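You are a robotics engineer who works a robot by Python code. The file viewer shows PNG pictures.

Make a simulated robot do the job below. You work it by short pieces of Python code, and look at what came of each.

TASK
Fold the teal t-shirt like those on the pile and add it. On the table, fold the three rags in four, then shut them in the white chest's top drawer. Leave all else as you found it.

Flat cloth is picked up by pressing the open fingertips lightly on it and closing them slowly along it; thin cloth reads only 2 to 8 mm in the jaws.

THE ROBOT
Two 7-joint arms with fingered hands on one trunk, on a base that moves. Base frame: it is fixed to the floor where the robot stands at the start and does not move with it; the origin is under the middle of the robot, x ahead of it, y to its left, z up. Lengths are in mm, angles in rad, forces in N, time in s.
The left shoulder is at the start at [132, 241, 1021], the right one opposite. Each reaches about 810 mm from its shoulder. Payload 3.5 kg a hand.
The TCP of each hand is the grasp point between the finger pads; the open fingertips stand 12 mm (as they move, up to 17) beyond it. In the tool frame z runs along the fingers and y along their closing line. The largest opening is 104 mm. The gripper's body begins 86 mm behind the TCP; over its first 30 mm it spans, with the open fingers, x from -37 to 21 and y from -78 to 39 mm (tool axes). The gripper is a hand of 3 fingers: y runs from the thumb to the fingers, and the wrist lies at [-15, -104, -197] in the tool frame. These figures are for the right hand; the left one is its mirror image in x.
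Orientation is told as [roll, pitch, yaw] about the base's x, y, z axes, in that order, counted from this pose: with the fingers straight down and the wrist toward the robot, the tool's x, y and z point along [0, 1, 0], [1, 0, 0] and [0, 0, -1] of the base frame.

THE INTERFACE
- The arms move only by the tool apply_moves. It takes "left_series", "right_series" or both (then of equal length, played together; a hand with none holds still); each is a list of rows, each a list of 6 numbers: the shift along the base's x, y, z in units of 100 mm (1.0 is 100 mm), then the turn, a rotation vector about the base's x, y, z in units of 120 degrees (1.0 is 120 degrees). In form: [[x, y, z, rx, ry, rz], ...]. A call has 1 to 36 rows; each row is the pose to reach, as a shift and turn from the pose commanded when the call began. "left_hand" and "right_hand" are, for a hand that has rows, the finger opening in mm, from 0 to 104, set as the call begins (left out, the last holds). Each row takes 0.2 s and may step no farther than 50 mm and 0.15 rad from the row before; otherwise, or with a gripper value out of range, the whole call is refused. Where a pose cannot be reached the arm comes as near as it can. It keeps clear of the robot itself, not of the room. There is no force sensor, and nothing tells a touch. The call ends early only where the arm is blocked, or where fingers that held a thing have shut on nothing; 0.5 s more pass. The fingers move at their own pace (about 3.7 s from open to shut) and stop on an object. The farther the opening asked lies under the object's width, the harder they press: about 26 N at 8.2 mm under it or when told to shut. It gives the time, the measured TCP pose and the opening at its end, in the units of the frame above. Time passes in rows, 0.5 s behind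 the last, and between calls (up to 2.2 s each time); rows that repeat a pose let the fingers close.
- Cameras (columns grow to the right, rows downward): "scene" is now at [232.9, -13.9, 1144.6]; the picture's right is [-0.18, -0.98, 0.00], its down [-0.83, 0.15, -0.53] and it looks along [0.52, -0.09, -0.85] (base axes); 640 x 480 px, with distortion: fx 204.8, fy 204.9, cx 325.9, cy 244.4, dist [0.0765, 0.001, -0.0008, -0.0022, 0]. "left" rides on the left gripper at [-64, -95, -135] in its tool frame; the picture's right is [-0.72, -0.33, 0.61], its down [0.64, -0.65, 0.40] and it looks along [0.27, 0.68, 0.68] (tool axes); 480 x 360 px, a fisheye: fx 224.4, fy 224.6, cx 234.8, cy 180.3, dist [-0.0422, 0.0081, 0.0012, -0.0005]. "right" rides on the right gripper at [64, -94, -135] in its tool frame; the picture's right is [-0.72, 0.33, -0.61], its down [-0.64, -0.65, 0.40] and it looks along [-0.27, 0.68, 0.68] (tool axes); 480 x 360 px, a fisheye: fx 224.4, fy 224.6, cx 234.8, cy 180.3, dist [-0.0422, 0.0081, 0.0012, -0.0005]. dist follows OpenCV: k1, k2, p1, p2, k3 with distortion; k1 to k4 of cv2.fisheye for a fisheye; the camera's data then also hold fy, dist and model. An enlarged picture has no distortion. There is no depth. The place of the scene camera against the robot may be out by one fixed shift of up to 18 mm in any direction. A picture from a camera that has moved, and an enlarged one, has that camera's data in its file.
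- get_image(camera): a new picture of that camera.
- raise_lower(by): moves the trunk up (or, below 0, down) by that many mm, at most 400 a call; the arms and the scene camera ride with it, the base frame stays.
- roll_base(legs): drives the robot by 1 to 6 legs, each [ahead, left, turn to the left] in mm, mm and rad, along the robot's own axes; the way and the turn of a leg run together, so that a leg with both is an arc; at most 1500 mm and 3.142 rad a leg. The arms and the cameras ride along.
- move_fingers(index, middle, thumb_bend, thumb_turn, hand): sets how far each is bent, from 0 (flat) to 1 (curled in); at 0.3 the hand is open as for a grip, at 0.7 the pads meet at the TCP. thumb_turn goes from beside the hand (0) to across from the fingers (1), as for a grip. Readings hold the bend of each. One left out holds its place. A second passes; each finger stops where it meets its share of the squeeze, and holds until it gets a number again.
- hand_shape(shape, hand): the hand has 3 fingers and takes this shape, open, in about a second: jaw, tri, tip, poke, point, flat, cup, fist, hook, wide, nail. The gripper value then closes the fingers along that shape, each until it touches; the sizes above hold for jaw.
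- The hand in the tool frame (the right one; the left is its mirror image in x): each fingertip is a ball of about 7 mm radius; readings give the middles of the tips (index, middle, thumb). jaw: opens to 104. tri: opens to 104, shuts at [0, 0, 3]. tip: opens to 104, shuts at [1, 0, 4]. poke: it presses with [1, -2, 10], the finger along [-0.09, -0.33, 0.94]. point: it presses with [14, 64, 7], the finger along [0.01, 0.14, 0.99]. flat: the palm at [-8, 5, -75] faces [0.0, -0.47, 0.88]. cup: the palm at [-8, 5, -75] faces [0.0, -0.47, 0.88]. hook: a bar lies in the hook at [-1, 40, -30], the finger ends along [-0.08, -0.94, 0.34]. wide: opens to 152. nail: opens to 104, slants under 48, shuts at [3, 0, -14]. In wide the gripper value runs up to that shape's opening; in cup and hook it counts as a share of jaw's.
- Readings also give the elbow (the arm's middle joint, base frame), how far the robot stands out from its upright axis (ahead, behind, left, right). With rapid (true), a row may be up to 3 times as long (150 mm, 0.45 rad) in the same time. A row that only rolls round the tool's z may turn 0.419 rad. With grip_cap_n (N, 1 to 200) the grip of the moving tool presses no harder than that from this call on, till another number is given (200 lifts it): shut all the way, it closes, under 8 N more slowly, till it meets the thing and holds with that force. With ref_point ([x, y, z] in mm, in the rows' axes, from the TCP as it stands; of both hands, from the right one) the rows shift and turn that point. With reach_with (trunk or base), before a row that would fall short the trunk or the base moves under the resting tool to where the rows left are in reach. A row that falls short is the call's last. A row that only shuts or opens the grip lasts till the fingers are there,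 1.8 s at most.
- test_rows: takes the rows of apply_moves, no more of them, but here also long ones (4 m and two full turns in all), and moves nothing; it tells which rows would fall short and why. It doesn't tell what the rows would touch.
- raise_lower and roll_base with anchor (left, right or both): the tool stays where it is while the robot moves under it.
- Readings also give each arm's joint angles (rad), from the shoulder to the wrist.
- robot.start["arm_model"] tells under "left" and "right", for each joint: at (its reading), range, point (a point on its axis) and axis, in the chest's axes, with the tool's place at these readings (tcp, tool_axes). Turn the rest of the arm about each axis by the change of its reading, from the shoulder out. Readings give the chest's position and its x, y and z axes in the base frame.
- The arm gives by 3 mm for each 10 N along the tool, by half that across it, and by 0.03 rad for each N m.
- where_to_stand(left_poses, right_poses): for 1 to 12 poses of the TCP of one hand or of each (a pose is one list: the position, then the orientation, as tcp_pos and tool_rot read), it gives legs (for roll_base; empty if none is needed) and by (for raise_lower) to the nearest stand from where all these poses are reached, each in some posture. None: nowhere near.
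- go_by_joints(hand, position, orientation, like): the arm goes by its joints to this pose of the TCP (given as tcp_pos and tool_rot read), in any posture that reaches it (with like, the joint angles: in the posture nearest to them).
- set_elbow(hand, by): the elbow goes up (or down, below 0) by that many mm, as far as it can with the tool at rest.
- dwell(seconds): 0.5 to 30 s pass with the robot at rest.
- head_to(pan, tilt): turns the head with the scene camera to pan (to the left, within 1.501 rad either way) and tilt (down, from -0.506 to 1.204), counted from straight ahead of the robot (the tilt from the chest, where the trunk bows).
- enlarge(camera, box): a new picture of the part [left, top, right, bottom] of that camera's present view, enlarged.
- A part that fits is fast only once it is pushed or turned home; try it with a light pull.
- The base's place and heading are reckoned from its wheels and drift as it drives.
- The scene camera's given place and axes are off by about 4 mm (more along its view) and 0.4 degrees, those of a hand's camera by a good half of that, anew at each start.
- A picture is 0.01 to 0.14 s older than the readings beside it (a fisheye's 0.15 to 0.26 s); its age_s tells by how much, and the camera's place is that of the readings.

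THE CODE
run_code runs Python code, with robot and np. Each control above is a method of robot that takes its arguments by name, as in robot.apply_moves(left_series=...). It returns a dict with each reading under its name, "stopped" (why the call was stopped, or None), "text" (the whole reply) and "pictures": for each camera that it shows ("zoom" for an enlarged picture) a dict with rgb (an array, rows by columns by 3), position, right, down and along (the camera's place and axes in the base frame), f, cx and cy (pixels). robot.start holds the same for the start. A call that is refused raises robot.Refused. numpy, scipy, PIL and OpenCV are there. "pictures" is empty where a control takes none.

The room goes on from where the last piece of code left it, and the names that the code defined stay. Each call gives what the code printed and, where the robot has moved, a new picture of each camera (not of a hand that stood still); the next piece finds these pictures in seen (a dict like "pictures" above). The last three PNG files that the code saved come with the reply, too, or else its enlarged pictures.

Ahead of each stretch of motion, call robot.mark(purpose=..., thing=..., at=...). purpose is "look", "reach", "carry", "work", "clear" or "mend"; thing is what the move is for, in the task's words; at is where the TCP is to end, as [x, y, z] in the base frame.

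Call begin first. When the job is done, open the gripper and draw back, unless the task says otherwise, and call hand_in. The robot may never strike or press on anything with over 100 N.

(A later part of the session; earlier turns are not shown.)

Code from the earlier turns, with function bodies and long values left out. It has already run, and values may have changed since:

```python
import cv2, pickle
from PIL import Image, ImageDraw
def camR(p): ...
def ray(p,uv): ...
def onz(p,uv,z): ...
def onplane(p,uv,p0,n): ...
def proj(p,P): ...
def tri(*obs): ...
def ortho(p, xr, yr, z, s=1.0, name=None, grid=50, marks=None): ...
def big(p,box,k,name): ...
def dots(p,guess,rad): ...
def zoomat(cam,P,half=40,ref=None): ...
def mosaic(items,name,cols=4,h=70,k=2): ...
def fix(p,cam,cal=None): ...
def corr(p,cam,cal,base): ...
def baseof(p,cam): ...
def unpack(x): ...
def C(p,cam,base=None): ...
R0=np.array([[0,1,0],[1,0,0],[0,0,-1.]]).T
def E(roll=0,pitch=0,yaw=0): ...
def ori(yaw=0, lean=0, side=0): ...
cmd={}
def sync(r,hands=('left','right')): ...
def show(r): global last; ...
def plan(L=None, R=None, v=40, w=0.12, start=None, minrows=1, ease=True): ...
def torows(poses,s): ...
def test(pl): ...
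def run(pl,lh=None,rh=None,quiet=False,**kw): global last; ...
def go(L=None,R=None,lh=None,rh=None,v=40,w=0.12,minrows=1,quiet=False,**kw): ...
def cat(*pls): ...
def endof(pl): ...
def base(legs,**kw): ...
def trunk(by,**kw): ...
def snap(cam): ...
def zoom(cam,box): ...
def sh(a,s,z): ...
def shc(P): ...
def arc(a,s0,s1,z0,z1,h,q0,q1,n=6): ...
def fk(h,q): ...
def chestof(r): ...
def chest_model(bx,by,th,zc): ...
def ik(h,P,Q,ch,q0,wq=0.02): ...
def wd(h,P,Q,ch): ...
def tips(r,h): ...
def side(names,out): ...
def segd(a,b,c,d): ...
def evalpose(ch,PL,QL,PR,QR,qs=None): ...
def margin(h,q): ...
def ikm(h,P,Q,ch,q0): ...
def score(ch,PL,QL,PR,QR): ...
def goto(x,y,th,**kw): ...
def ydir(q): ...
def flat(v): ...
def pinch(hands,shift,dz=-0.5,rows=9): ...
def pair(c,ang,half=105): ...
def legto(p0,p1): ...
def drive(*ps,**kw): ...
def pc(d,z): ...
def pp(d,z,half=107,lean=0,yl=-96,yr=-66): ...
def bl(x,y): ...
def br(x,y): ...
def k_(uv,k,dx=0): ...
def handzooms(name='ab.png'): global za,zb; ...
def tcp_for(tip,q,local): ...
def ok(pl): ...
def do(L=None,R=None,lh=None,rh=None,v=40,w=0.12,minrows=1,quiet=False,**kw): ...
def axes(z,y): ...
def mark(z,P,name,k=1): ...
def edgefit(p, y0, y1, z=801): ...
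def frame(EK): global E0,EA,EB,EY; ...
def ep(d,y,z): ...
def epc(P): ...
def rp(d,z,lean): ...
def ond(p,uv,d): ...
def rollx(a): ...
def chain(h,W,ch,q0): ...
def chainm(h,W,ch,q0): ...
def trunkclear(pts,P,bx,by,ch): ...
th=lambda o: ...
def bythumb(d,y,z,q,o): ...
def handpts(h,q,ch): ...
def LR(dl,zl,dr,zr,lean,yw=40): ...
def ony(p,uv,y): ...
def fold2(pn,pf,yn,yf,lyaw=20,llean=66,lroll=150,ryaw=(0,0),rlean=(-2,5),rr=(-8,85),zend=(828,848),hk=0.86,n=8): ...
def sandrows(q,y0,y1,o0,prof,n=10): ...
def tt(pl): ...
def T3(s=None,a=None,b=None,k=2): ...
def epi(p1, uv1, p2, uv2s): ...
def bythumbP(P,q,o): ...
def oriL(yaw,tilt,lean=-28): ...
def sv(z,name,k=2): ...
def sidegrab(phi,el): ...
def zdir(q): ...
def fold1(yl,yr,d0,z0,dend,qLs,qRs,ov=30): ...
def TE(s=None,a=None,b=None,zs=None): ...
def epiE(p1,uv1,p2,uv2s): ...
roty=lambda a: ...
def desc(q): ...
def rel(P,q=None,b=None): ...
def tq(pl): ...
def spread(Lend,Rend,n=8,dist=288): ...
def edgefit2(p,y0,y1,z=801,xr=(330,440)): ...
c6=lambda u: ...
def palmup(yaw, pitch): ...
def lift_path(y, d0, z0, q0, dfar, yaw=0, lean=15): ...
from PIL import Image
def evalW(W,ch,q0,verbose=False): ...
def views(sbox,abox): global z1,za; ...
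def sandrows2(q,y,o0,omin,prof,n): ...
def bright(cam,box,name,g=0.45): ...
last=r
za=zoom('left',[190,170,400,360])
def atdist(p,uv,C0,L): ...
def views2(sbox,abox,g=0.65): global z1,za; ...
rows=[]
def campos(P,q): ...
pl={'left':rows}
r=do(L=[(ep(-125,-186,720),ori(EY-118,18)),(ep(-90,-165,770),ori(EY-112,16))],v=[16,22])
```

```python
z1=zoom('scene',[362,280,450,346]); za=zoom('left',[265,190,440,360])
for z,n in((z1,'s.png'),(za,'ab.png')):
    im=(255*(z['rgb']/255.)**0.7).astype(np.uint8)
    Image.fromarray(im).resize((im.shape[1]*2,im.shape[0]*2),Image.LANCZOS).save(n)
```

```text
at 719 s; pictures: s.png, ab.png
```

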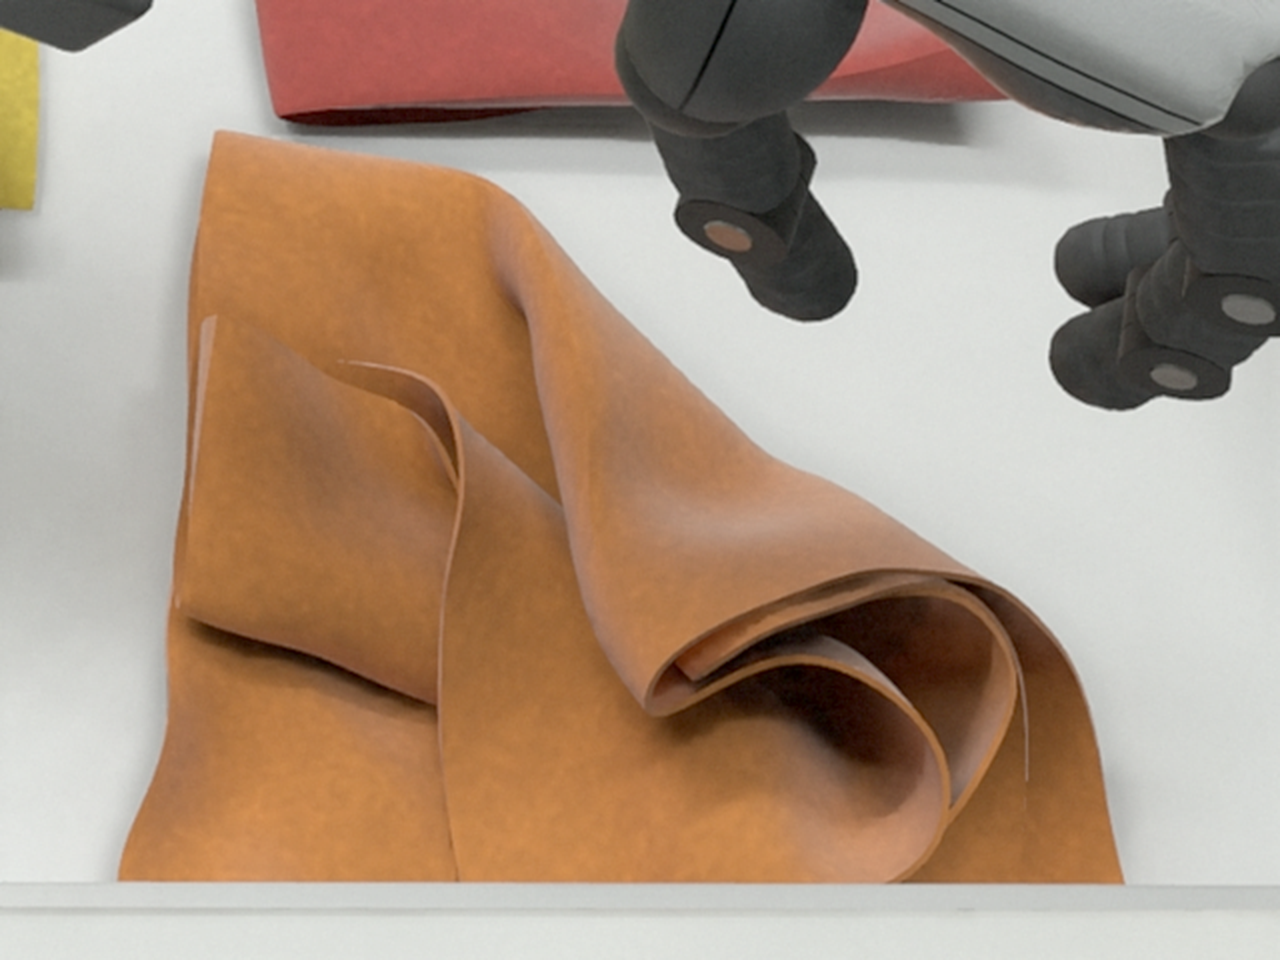

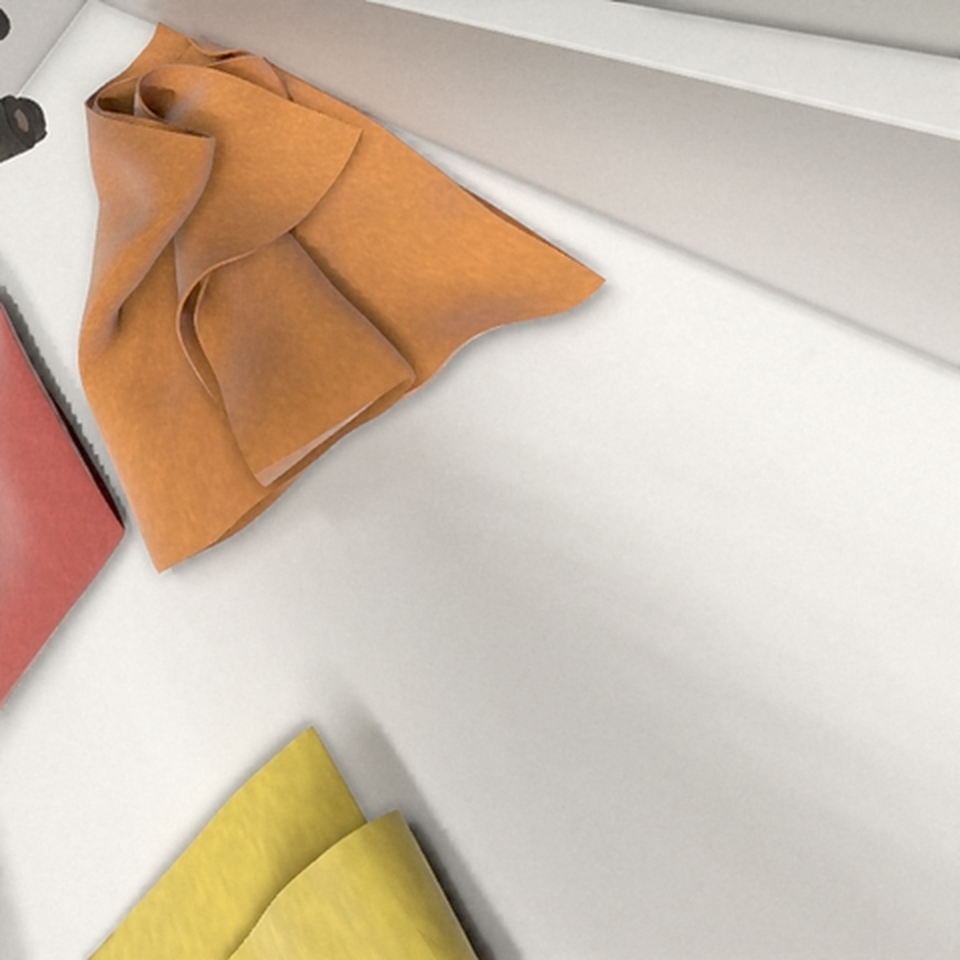

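```python
print('fold corner'); TE((217,131),(162,572))
print('wing corner'); TE((210,317),(263,485))
print('wing fold at bottom'); TE((180,605),(413,378))
print('tube tip'); TE((650,712),(215,139))
print('kink'); TE((485,180),(80,355))
print('side edge crest'); TE((455,420),(190,290))
tubeedge=[(215,139),(170,130),(130,117),(100,110),(87,103)]
for uv in [(720,628),(800,592),(880,571),(970,573)]: epiE(z1,uv,za,tubeedge)
tubeside=[(215,139),(208,180),(185,220),(150,270),(120,310),(105,345)]
for uv in [(600,640),(570,540),(545,420),(525,320)]: epiE(z1,uv,za,tubeside)
wingside=[(263,485),(235,440),(215,395),(198,340),(198,300),(210,272)]
for uv in [(280,345),(340,380),(410,410)]: epiE(z1,uv,za,wingside)
for uv,z in [((605,281),650),((362,130),690),((160,23),648),((262,57),665),((290,233),665)]: print(uv,epc(onz(za,k_(uv,2),z)).round())
def orthoE(p,dr,yr,z,s,name):
    ds=np.arange(dr[1],dr[0],-1/s); ys=np.arange(yr[1],yr[0],-1/s); Y,D=np.meshgrid(ys,ds)
    P=E0+D.ravel()[:,None]*EA+Y.ravel()[:,None]*EB+[0,0,z]; uv=proj(p,P).astype(np.float32)
    im=cv2.remap(np.ascontiguousarray(p['rgb']),uv[:,0].reshape(D.shape),uv[:,1].reshape(D.shape),cv2.INTER_CUBIC)
    I=Image.fromarray((255*(im/255.)**0.75).astype(np.uint8)); Dr=ImageDraw.Draw(I,'RGBA')
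    for d in range(int(np.ceil(dr[0]/25))*25,int(dr[1]),25):
        v=(dr[1]-d)*s; Dr.line([(0,v),(I.width,v)],fill=(0,0,255,50)); Dr.text((1,v-10),str(d),fill=(0,0,255,255))
    for y in range(int(np.ceil(yr[0]/25))*25,int(yr[1]),25):
        u=(yr[1]-y)*s; Dr.line([(u,0),(u,I.height)],fill=(0,0,255,50)); Dr.text((u+1,1),str(y),fill=(0,0,255,255))
    I.save(name)
orthoE(za,(-190,30),(-280,-20),655,4,'b.png')
```

```text
fold corner
[ 16.3 -93.9 630. ] [1. 1.]
wing corner
[-43.5 -76.  667.2] [1.2 1.2]
wing fold at bottom
[-96.2 -63.6 663. ] [0.6 0.6]
tube tip
[-121.7 -135.9  682.4] [0.4 0.4]
kink
[ -23.2 -129.7  683.1] [0.4 0.4]
side edge crest
[ -70.2 -113.9  680.6] [0.6 0.6]
(720, 628) [-113.1 -145.3  696.4] [0. 0.]
(800, 592) [-108.5 -158.8  699.8] [0. 0.]
(880, 571) [-103.9 -174.3  697.2] [0. 0.]
(970, 573) [-101.2 -193.2  689.3] [0. 0.]
(600, 640) [-106.9 -133.2  674.9] [0.3 0.3]
(570, 540) [ -89.5 -131.9  674.9] [0. 0.]
(545, 420) [ -64.4 -135.1  668.4] [0. 0.]
(525, 320) [ -44.  -136.5  666.7] [0. 0.]
(280, 345) [-44.2 -92.3 657. ] [0. 0.]
(340, 380) [ -45.4 -106.1  644.1] [0.1 0.1]
(410, 410) [-83.4 -95.8 714.9] [0. 0.]
(605, 281) [-150.  -47.  650.]
(362, 130) [-149.  -95.  690.]
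(160, 23) [-168. -226.  648.]
(262, 57) [-168. -151.  665.]
(290, 233) [-109. -105.  665.]
at 719 s; pictures: b.png
```

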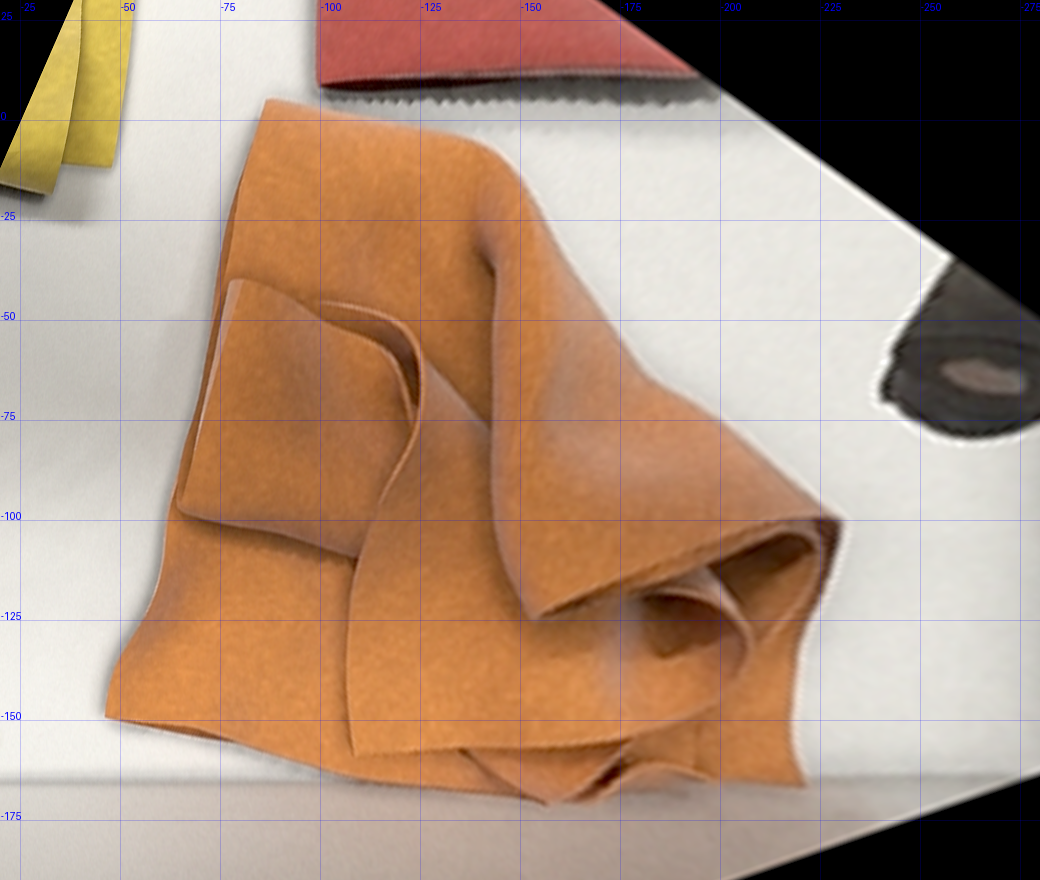

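```python
za_far=za
ch=chestof(last); q0=np.array(last['left_joint angles'])
for y0,y1,l1 in [(-80,-55,10),(-70,-50,15),(-80,-65,20),(-60,-45,20)]:
    W=[(ep(-103,-147,725),ori(EY+y0,28)),(ep(-103,-147,688),ori(EY+y0,28)),(ep(-88,-170,735),ori(EY+(y0+y1)/2,20)),(ep(-45,-235,678),ori(EY+y1,l1)),(ep(-30,-258,678),ori(EY+y1,l1+5))]
    print(y0,y1,evalW(W,ch,q0)[:2],[round(wd('left',p,q,ch)) for p,q in W],campos(*W[1]).round(),campos(*W[3]).round()); tt(plan(L=W,v=20))
```

```text
-80 -55 ([0.54, 0.53, 0.4, -0.04, -0.17], [0.14, 0.12, 0.0, -0.4, -0.4]) [447, 466, 452, 552, 569] [-196.   -3.  766.] [-172. -170.  801.]
16 left hand would fall short: row 15, 16 (row 15: joint 2 at its end (1 is at the shoulder); short by 8.0 mm and 0.017 rad; the last pose is in reach with the trunk moved by -100.0 mm; with reach_with the robot looks for a place from which the rows are in reach) left 
-70 -50 ([0.53, 0.52, 0.38, 0.02, -0.12], [0.13, 0.12, -0.02, -0.39, -0.4]) [431, 450, 445, 543, 561] [-220.  -21.  766.] [-184. -174.  789.]
18 left hand would fall short: row 18 (row 18: joint 2 at its end (1 is at the shoulder); short by 20.0 mm and 0.052 rad; the last pose is in reach with the trunk moved by -50.0 mm; with reach_with the robot looks for a place from which the rows are in reach) left 
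-80 -65 ([0.54, 0.53, 0.41, 0.09, 0.0], [0.14, 0.12, 0.01, -0.31, -0.4]) [447, 466, 458, 543, 564] [-196.   -3.  766.] [-167. -131.  777.]
16 every row is in reach left 
-60 -45 ([0.5, 0.5, 0.35, 0.03, -0.1], [0.09, 0.1, -0.05, -0.37, -0.4]) [420, 440, 442, 538, 558] [-240.  -44.  766.] [-195. -179.  777.]
19 left hand would fall short: row 19 (row 19: joint 2 at its end (1 is at the shoulder); short by 15.0 mm and 0.052 rad; the last pose is in reach with the trunk moved by -50.0 mm; with reach_with the robot looks for a place from which the rows are in reach) left
at 719 s; pictures: scene
```

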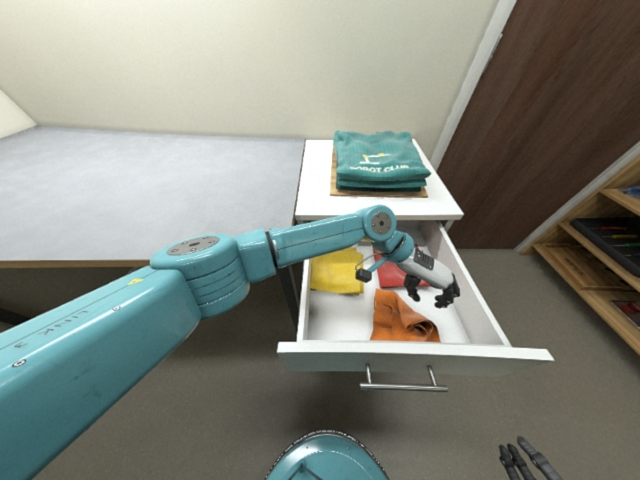

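```python
b=np.array([-229.1,97.2,0])-115*EB
ch2=chest_model(b[0],b[1],-0.084,1073)
W=[cmd['left'],(ep(-103,-147,688),ori(EY-105,22)),(ep(-90,-168,738),ori(EY-70,10)),(ep(-45,-232,680),ori(EY-25,0)),(ep(-25,-240,680),ori(EY-25,0))]
print(evalW(W,ch2,q0,True)[:2],[campos(*x).round() for x in W])
robot.mark(purpose='mend',thing='orange rag',at=ep(-103,-147,688).round().tolist())
r=base([[0,-115,0]],anchor='left'); print(epc(r['left_elbow']).round(),epc(cmd['left'][0]).round())
z2=zoom('scene',[215,220,500,400]); Image.fromarray(z2['rgb']).resize((1280,960),Image.LANCZOS).save('b.png')
za2=zoom('left',[265,190,440,360]); Image.fromarray((255*(za2['rgb']/255.)**0.7).astype(np.uint8)).resize((960,960),Image.LANCZOS).save('ab.png')
```

```text
[1.42, 0.24, -1.45, 1.47, 1.91, -0.92, -1.02] 0.64 [-141.  224.  950.] [-18. -27. 931.]
   [1.18, 0.34, -1.44, 1.46, 1.9, -0.75, -1.19] 0.74 [-180.  251.  892.] [-44.  14. 832.]
   [1.33, 0.31, -1.55, 1.86, 0.75, -0.81, 0.44] 0.66 [-157.  244.  925.] [-123.  -34.  914.]
   [1.24, -0.16, -1.57, 1.33, 0.39, -1.25, 1.19] 0.24 [-173.  101.  905.] [-133. -174.  877.]
   [1.28, -0.21, -1.57, 1.22, 0.43, -1.18, 1.15] 0.2 [-171.   89.  914.] [-113. -182.  877.]
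([0.64, 0.74, 0.66, 0.24, 0.2], [0.24, 0.34, 0.31, -0.16, -0.21]) [array([-100.,  -12.,  879.]), array([-129.,   14.,  782.]), array([-196.,  -72.,  861.]), array([-167., -249.,  823.]), array([-147., -257.,  823.])]
t 722.3 stopped None base [-235.7, -14.4, -0.089] chest [-142.6, -23.6, 1072.8] out [570.0, 240.0, 350.0, 600.0]
  left: [189.9, -157.7, 769.7] rot [   0.  -16. -117.] open 25.6 err [0. 0. 0.] elbow [173.0, 234.0, 945.0] q [1.4, 0.24, -1.43, 1.48, 1.89, -0.93, -1.0]
  right: [-48.8, -382.3, 635.2] rot [  -0.2   77.5 -175. ] open 35.2 err [0. 0. 0.] elbow [-216.0, -552.0, 1003.0] q [-0.61, 1.38, -0.87, 2.18, -1.2, -0.92, -1.02]
[-140.  223.  945.] [ -92. -166.  770.]
at 722 s; pictures: scene, right, b.png, ab.png
```

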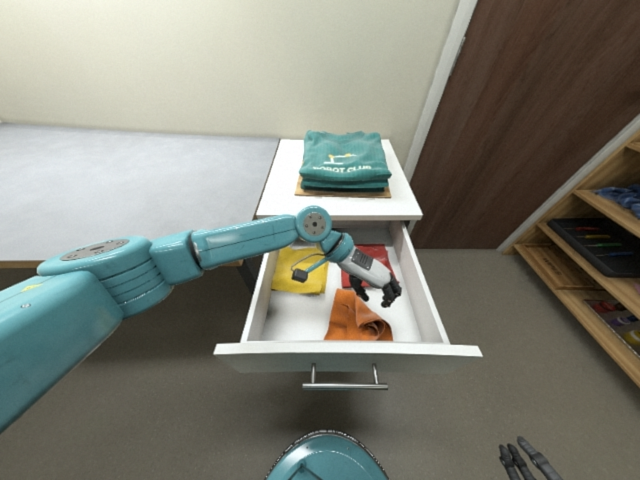

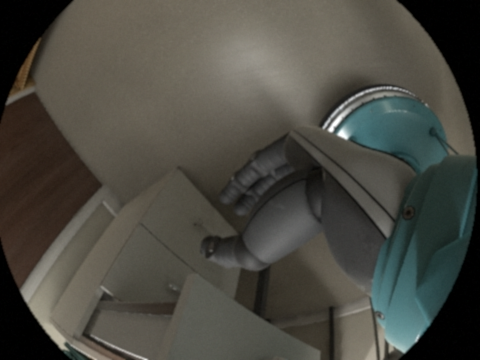

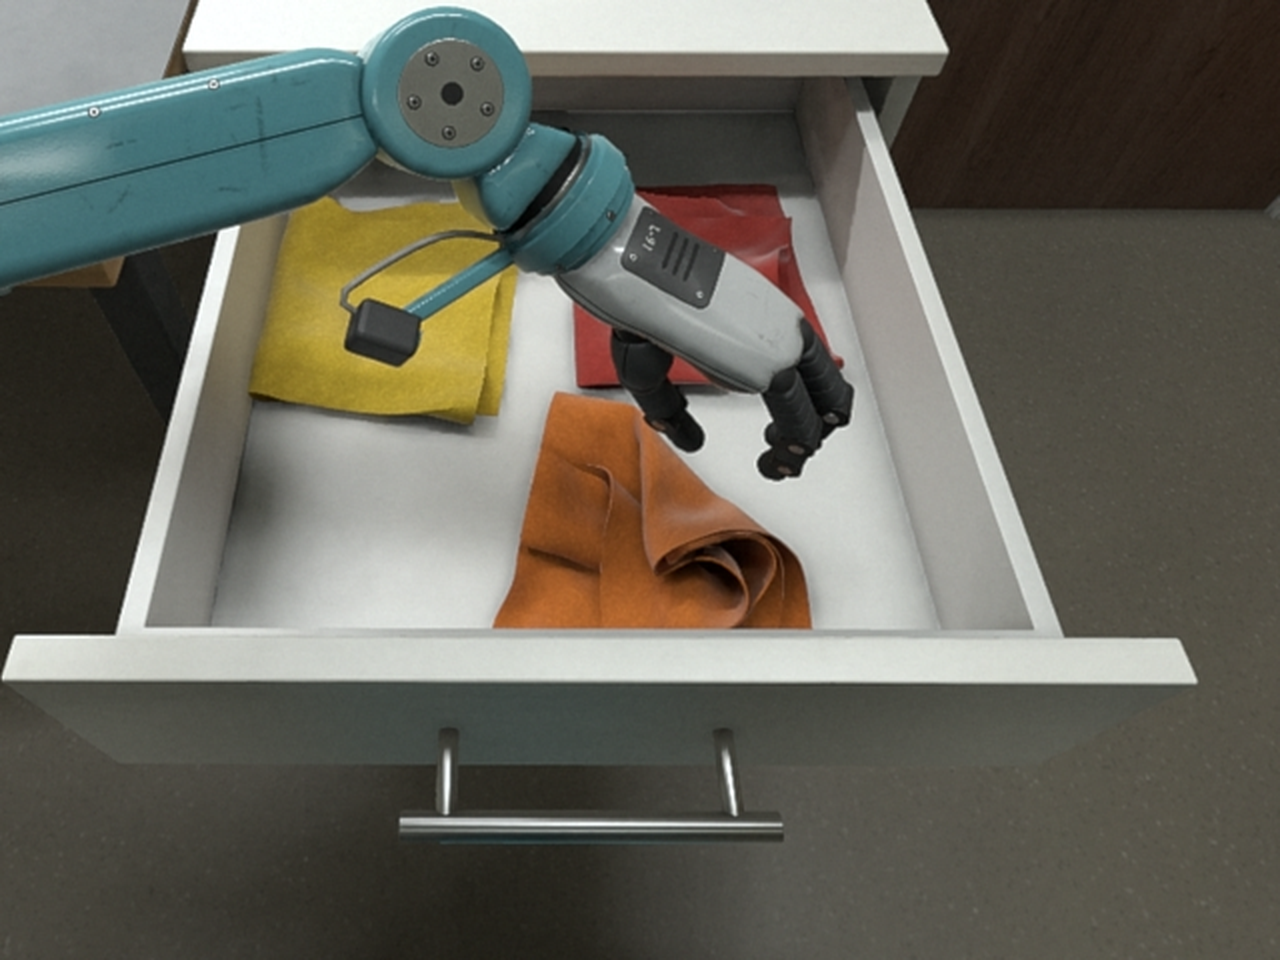

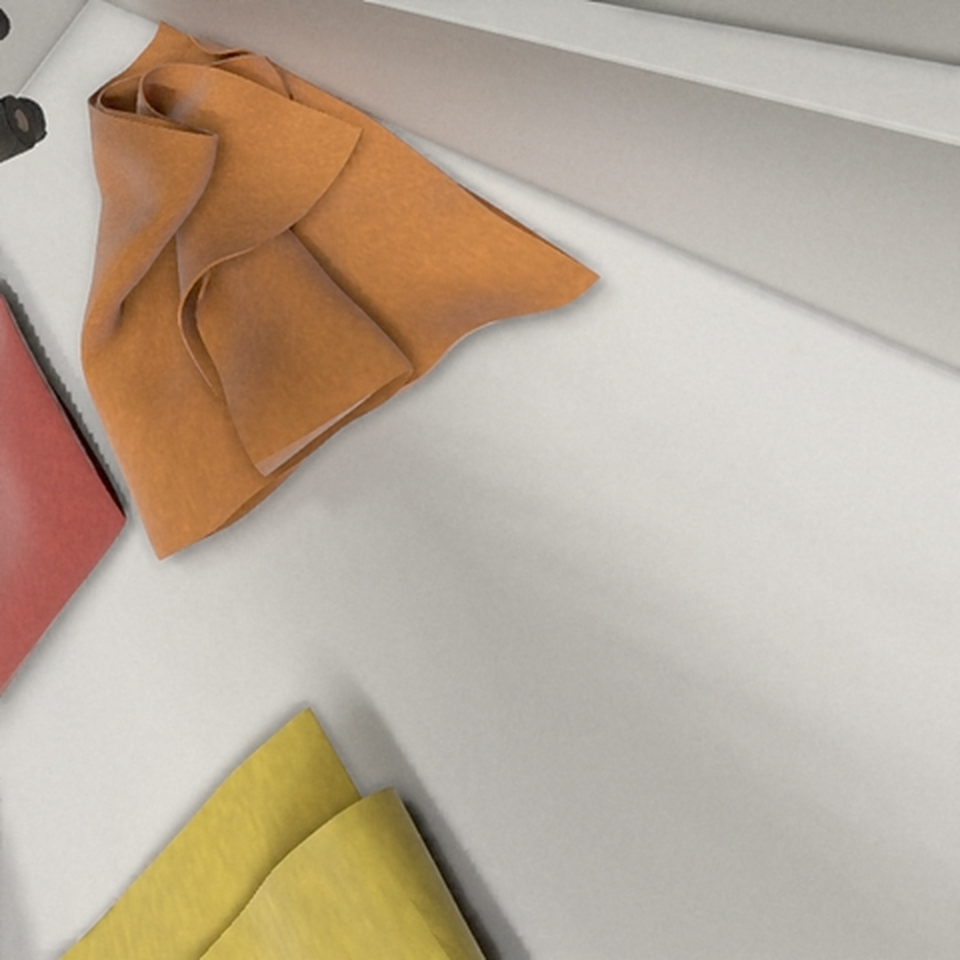

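```python
for uv,z in [((2,680),776),((1197,683),776),((17,636),776),((1178,638),776),((145,627),742),((1035,630),742),((250,393),655),((472,421),655),((578,386),650),((843,361),655)]:
    print(uv,epc(onz(z2,k_(uv,2),z)).round(1))
za=za2
z1=zoom('scene',[318,280,406,346]); Image.fromarray((255*(z1['rgb']/255.)**0.7).astype(np.uint8)).resize((1280,960),Image.LANCZOS).save('s.png')
```

```text
(2, 680) [-196.3  148.5  776. ]
(1197, 683) [-199.  -335.1  776. ]
(17, 636) [-179.4  148.1  776. ]
(1178, 638) [-181.8 -335.5  776. ]
(145, 627) [-165.9  107.7  742. ]
(1035, 630) [-168.5 -295.   742. ]
(250, 393) [  1.7 106.6 655. ]
(472, 421) [-18.5 -35.4 655. ]
(578, 386) [   8.7 -103.2  650. ]
(843, 361) [  23.6 -276.8  655. ]
at 722 s; pictures: s.png
```

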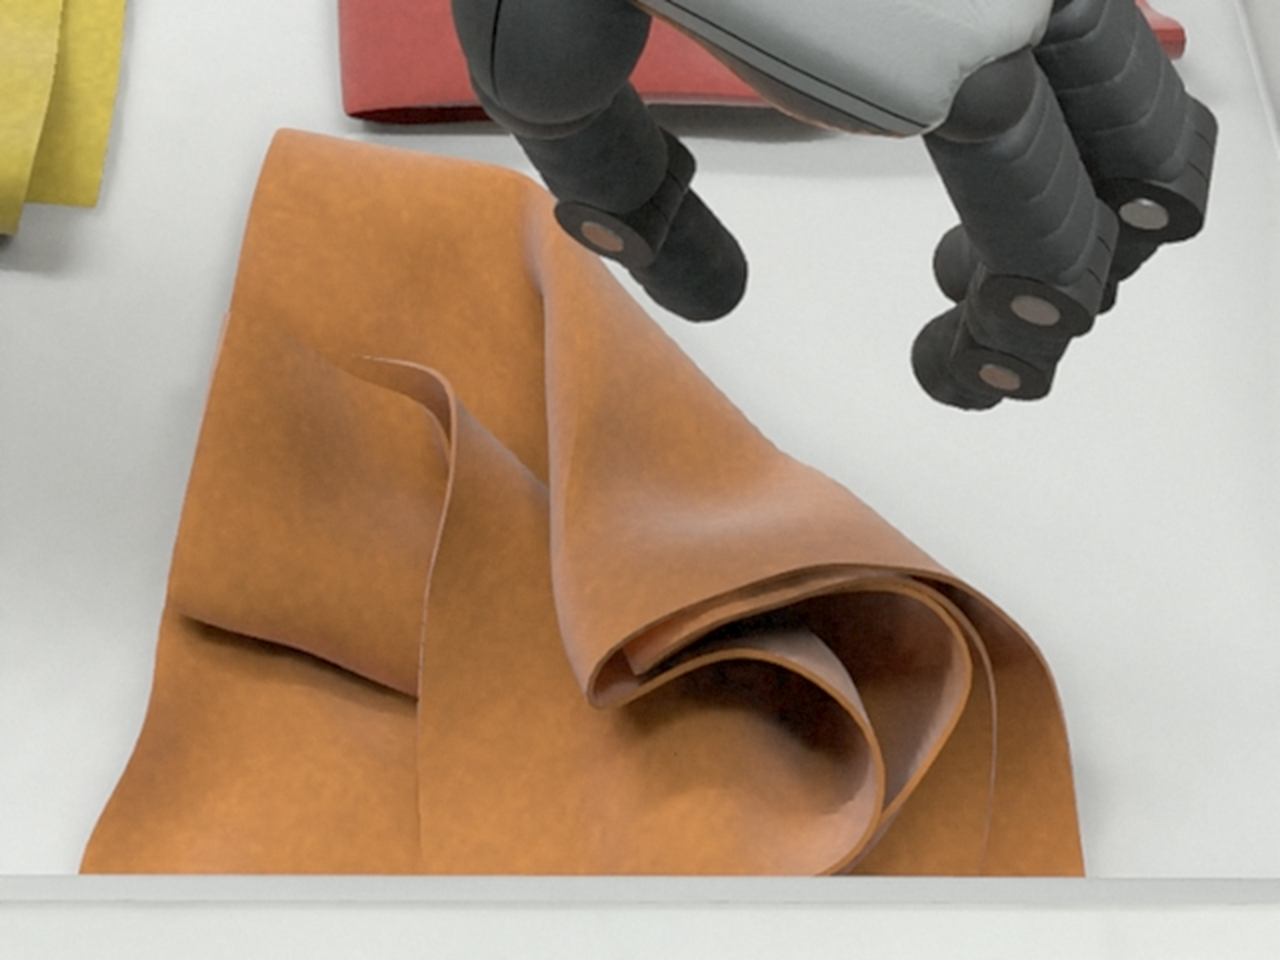

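```python
print('fold corner'); TE((279,129),(162,559))
print('wing corner'); TE((229,314),(265,476))
print('wing fold at bottom'); TE((168,600),(411,372))
print('tube tip'); TE((590,700),(217,136))
print('side edge crest'); TE((450,385),(182,305))
tubeedge=[(217,136),(170,127),(130,116),(100,110),(89,102)]
for uv in [(660,625),(740,590),(830,566),(930,568)]: epiE(z1,uv,za,tubeedge)
print('L1 side edge')
l1=[(195,275),(215,260),(250,248),(290,228),(325,195),(350,160),(362,128)]
for uv in [(448,490),(430,580),(419,690),(419,800),(424,865)]: epiE(z1,uv,za,l1)
print('L1 far edge')
l1f=[(170,122),(145,100),(147,80),(175,66),(210,68),(280,97),(362,128)]
for uv in [(750,652),(830,685),(878,760),(860,850)]: epiE(z1,uv,za,l1f)
for uv in [(217,136),(208,180),(185,222),(150,268),(120,305)]: print(uv,[epc(onz(za,k_(uv,2),z)).round() for z in (668,680)])
for uv in [(590,700),(565,630),(553,540),(548,440)]: print(uv,[epc(onz(z1,k_(uv,2),z)).round() for z in (668,680)])
```

```text
fold corner
[  2.  -88.5 653. ] [0.9 0.9]
wing corner
[-46.8 -75.8 670. ] [1.5 1.5]
wing fold at bottom
[-98.2 -64.  665.1] [0.8 0.8]
tube tip
[-123.7 -134.1  686.7] [0.6 0.6]
side edge crest
[ -64.  -115.8  676.1] [1.5 1.5]
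(660, 625) [-115.1 -145.7  698.5] [0. 0.]
(740, 590) [-110.1 -159.4  700.6] [0. 0.]
(830, 566) [-104.9 -175.7  697.6] [0. 0.]
(930, 568) [-103.2 -194.   691. ] [0.4 0.4]
L1 side edge
(448, 490) [ -82.6 -114.8  676.5] [0. 0.]
(430, 580) [ -95.8 -111.2  668.7] [0.1 0.1]
(419, 690) [-110.8 -109.1  656.8] [0.1 0.1]
(419, 800) [-127.5 -108.4  650.2] [0. 0.]
(424, 865) [-137.4 -108.8  647.2] [0. 0.]
L1 far edge
(750, 652) [-121.9 -158.7  704.8] [0. 0.]
(830, 685) [-120.1 -175.4  682. ] [1.1 1.1]
(878, 760) [-130.3 -183.1  678.6] [0.1 0.1]
(860, 850) [-143.4 -178.7  674.4] [0. 0.]
(217, 136) [array([-126., -145.,  668.]), array([-125., -138.,  680.])]
(208, 180) [array([-108., -137.,  668.]), array([-108., -130.,  680.])]
(185, 222) [array([ -88., -135.,  668.]), array([ -89., -128.,  680.])]
(150, 268) [array([ -64., -136.,  668.]), array([ -67., -129.,  680.])]
(120, 305) [array([ -45., -137.,  668.]), array([ -48., -130.,  680.])]
(590, 700) [array([-117., -137.,  668.]), array([-121., -136.,  680.])]
(565, 630) [array([-104., -134.,  668.]), array([-109., -133.,  680.])]
(553, 540) [array([ -88., -134.,  668.]), array([ -93., -132.,  680.])]
(548, 440) [array([ -70., -135.,  668.]), array([ -75., -133.,  680.])]
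at 722 s; pictures: none, as the robot has not moved
```

```python
qp=ori(EY-102,22)
W=[bythumb(-98,-112,725,qp,56),bythumb(-100,-115,674,qp,56)]
print([campos(*x).round() for x in W])
r=do(L=W,v=[14,11],lh=56,minrows=8); print(epc(r['left_elbow']).round(),[epc(t).round() for t in tips(last,'left')])
views2([318,280,406,346],[170,150,370,340],0.7)
```

```text
[array([-139.,   16.,  835.]), array([-141.,   13.,  784.])]
t 724.3 stopped None base [-235.7, -14.5, -0.089] chest [-142.4, -23.9, 1072.5] out [530.0, 240.0, 390.0, 600.0]
  left: [176.2, -137.7, 689.9] rot [   0.   -22.  -106.9] open 55.0 err [-0.2 -0.3 -0.4] elbow [135.0, 274.0, 889.0] q [1.16, 0.36, -1.44, 1.53, 1.82, -0.69, -1.08]
  right: [-48.8, -382.5, 635.1] rot [  -0.3   77.5 -175.1] open 35.2 err [ 0.  -0.2 -0.1] elbow [-216.0, -552.0, 1003.0] q [-0.61, 1.38, -0.87, 2.18, -1.2, -0.92, -1.02]
[-181.  260.  889.] [array([-119., -178.,  699.]), array([-103., -182.,  700.]), array([-100., -115.,  673.])]
at 724 s; pictures: scene, left, s.png, ab.png
```

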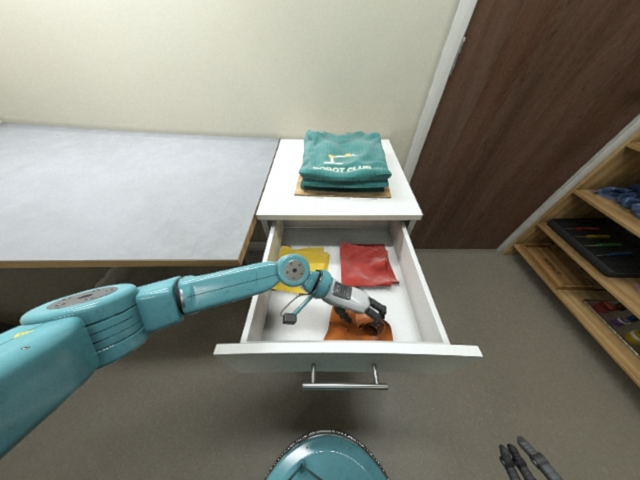

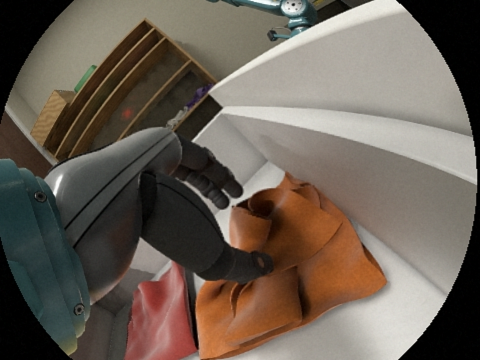

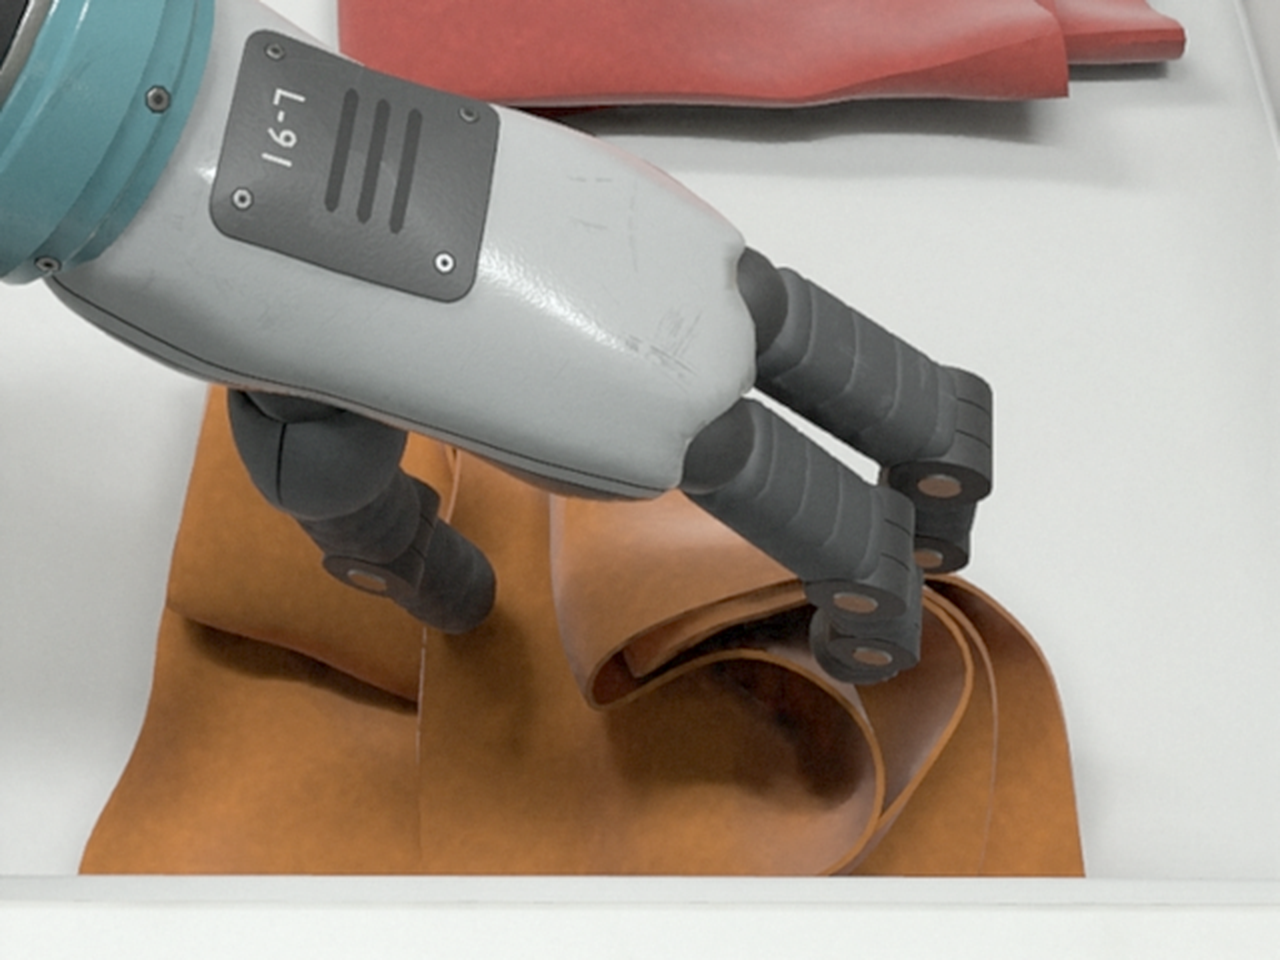

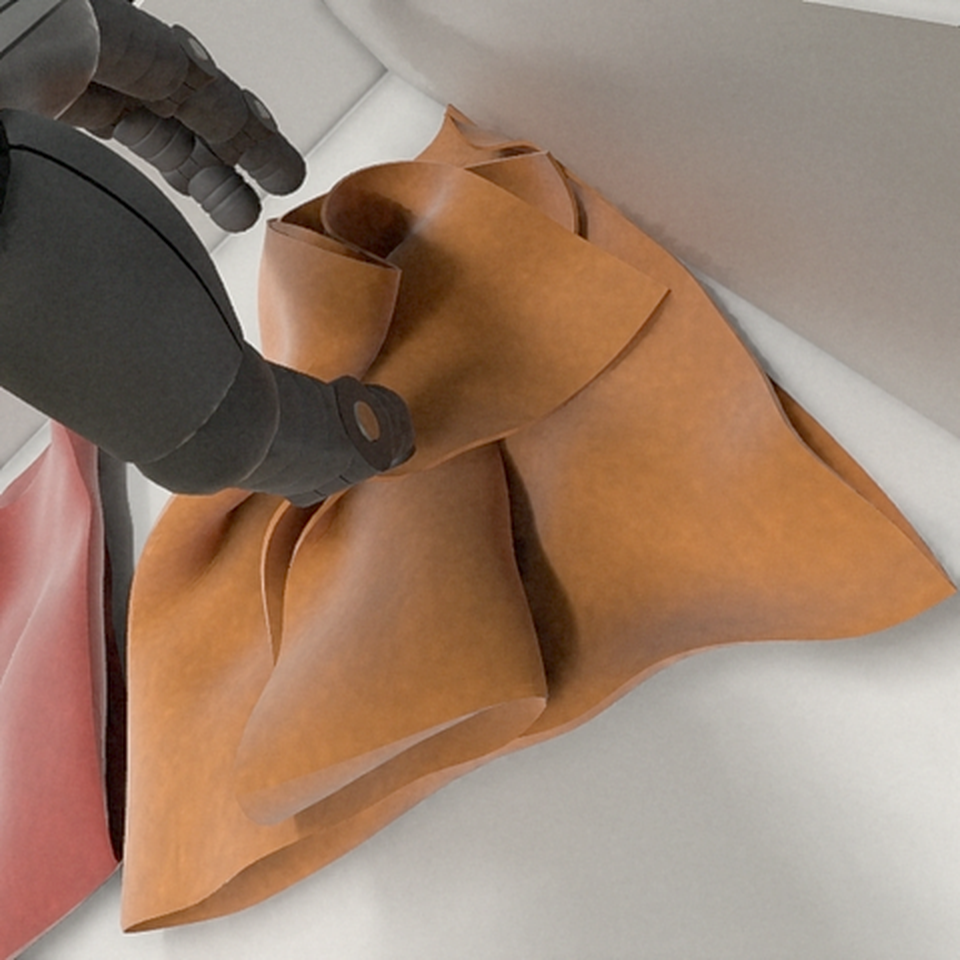

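```python
rows=[]
for t in np.arange(1,13)*0.2:
    o=max(0,55-28*t); q=ori(EY+np.interp(t,[0,0.8],[-102,-98]),22)
    rows.append(bythumb(np.interp(t,[0,0.8,2],[-100,-99,-98]),np.interp(t,[0,0.9,1.6,2],[-115,-138,-143,-143]),np.interp(t,[0,0.8,1.5,2],[674,675,685,689]),q,o))
print([campos(*x).round() for x in rows[1::3]])
pl={'left':rows}; ok(pl); r=run(pl,lh=0)
print([epc(t).round() for t in tips(last,'left')],last['left_fingertips'])
views2([318,280,406,346],[170,150,370,340],0.7)
```

```text
[array([-144.,    7.,  782.]), array([-147.,   -0.,  783.]), array([-145.,    3.,  787.]), array([-144.,    8.,  789.])]
t 727.0 stopped None base [-235.7, -14.5, -0.089] chest [-142.5, -23.9, 1072.6] out [520.0, 240.0, 390.0, 600.0]
  left: [183.7, -140.7, 695.1] rot [  -0.1  -22.  -102.4] open 0.0 err [-0.3 -0.   0.3] elbow [136.0, 279.0, 893.0] q [1.18, 0.38, -1.46, 1.57, 1.75, -0.62, -0.96]
  right: [-48.9, -382.5, 635.1] rot [  -0.3   77.5 -175.1] open 35.2 err [-0.1 -0.2 -0.1] elbow [-216.0, -552.0, 1003.0] q [-0.61, 1.38, -0.87, 2.18, -1.2, -0.92, -1.02]
[array([-106., -155.,  692.]), array([ -86., -154.,  692.]), array([ -99., -142.,  688.])] [[-5.9, 4.9, 4.8], [13.8, 1.5, 3.7], [-0.5, -9.3, 3.5]]
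at 727 s; pictures: scene, left, s.png, ab.png
```

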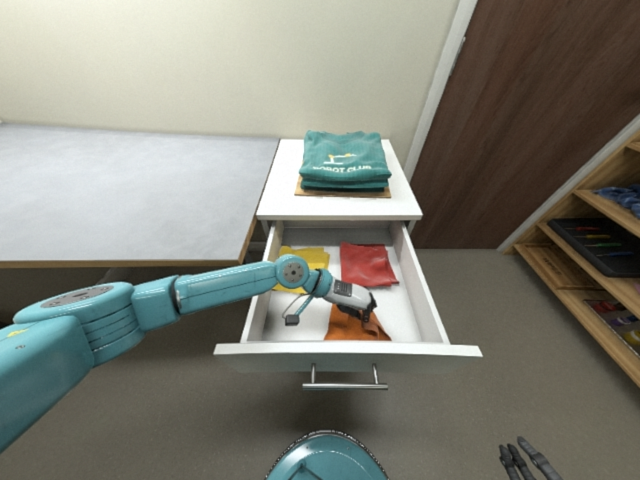

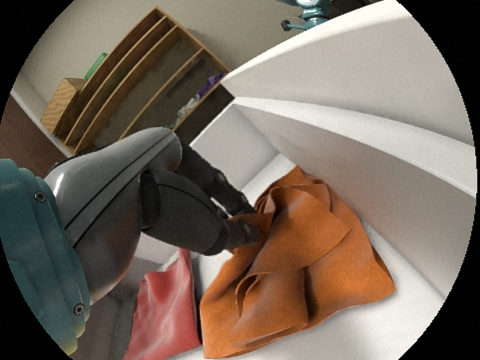

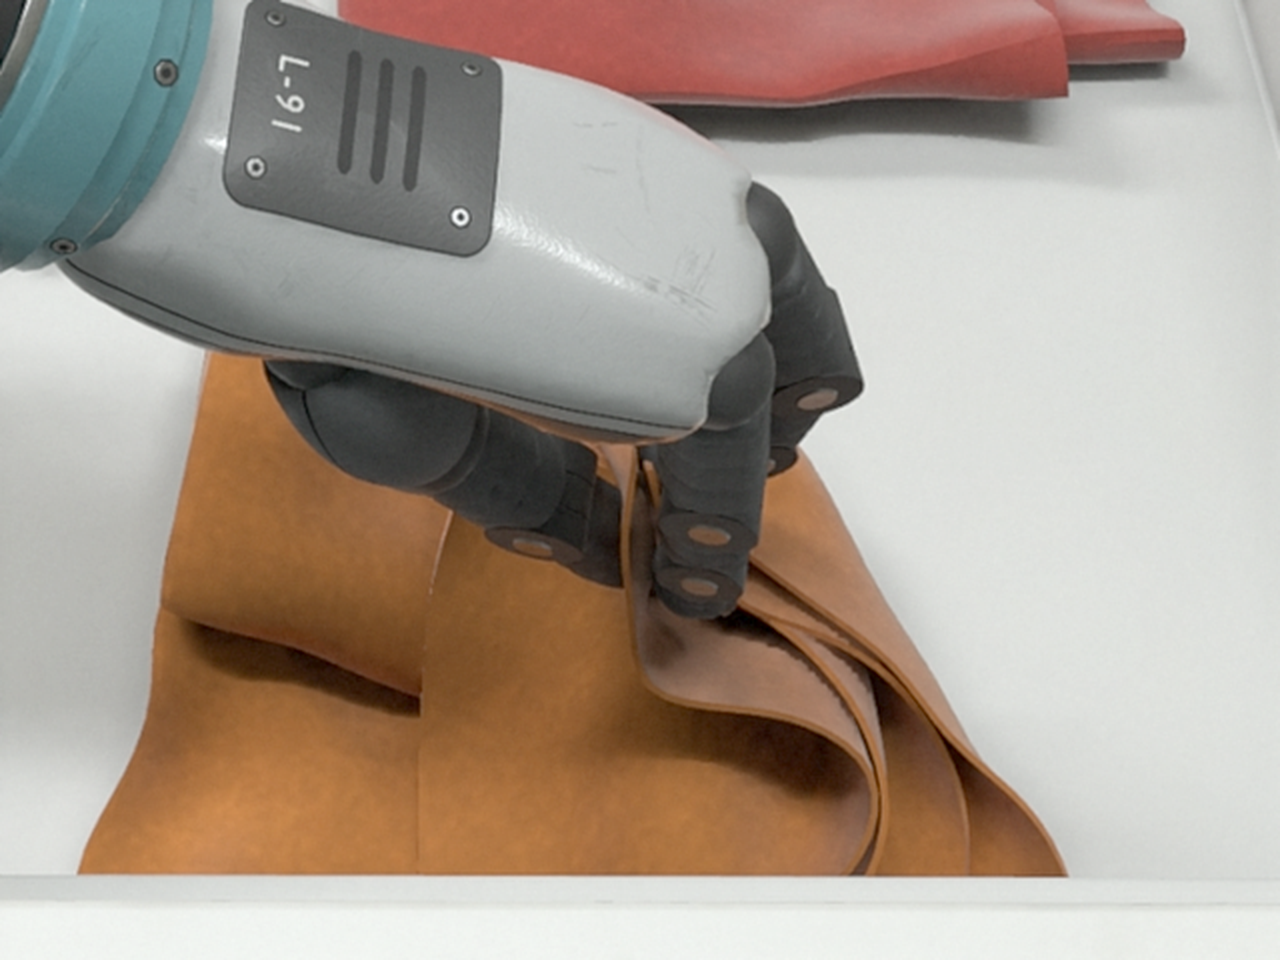

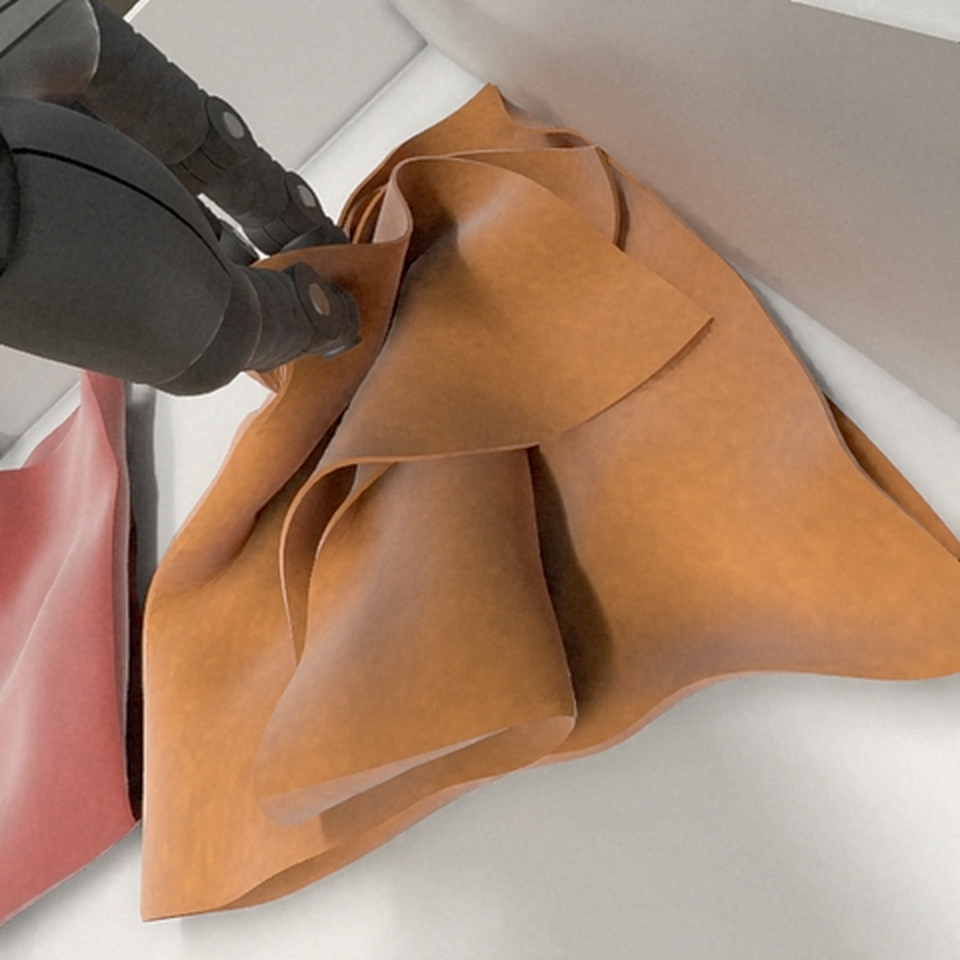

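```python
W=[(ep(-91,-160,714),ori(EY-88,14)),(ep(-70,-188,723),ori(EY-68,6)),(ep(-50,-216,708),ori(EY-50,2)),(ep(-38,-231,686),ori(EY-38,0))]
pl=plan(L=W,v=12,w=0.1); print([campos(*x).round().tolist() for x in pl['left'][::2]])
print(evalW(W,chestof(last),np.array(last['left_joint angles']),True)[:2])
robot.mark(purpose='mend',thing='orange rag',at=W[-1][0].round().tolist())
ok(pl); r=run(pl); print(epc(r['left_elbow']).round())
views2([318,275,418,350],[170,140,420,360],0.7)
```

```text
[[-153.0, -6.0, 808.0], [-167.0, -40.0, 834.0], [-174.0, -79.0, 849.0], [-176.0, -122.0, 855.0], [-172.0, -166.0, 849.0], [-165.0, -203.0, 838.0]]
   [1.2, 0.34, -1.43, 1.7, 1.24, -0.7, -0.34] 0.74 [-173.  253.  898.] [-81. -10. 880.]
   [1.19, 0.17, -1.37, 1.69, 0.76, -0.97, 0.27] 0.57 [-169.  204.  890.] [-103.  -67.  908.]
   [1.31, 0.01, -1.54, 1.53, 0.6, -1.03, 0.76] 0.41 [-152.  155.  918.] [-110. -121.  902.]
   [1.29, -0.11, -1.57, 1.35, 0.51, -1.1, 0.96] 0.29 [-160.  119.  914.] [-111. -155.  883.]
([0.74, 0.57, 0.41, 0.29], [0.34, 0.17, 0.01, -0.11])
t 730.4 stopped None base [-235.7, -14.5, -0.089] chest [-142.3, -23.9, 1072.2] out [540.0, 240.0, 300.0, 600.0]
  left: [237.9, -227.4, 685.7] rot [ -0.1   0.1 -42.5] open 0.0 err [-0.1 -0.3 -0.3] elbow [134.0, 131.0, 897.0] q [1.22, -0.11, -1.48, 1.35, 0.46, -1.14, 0.88]
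  right: [-48.9, -382.4, 635.2] rot [  -0.3   77.5 -175.1] open 35.2 err [-0.1 -0.1  0. ] elbow [-215.0, -552.0, 1003.0] q [-0.61, 1.38, -0.87, 2.18, -1.2, -0.92, -1.02]
[-171.  117.  897.]
at 730 s; pictures: scene, left, s.png, ab.png
```

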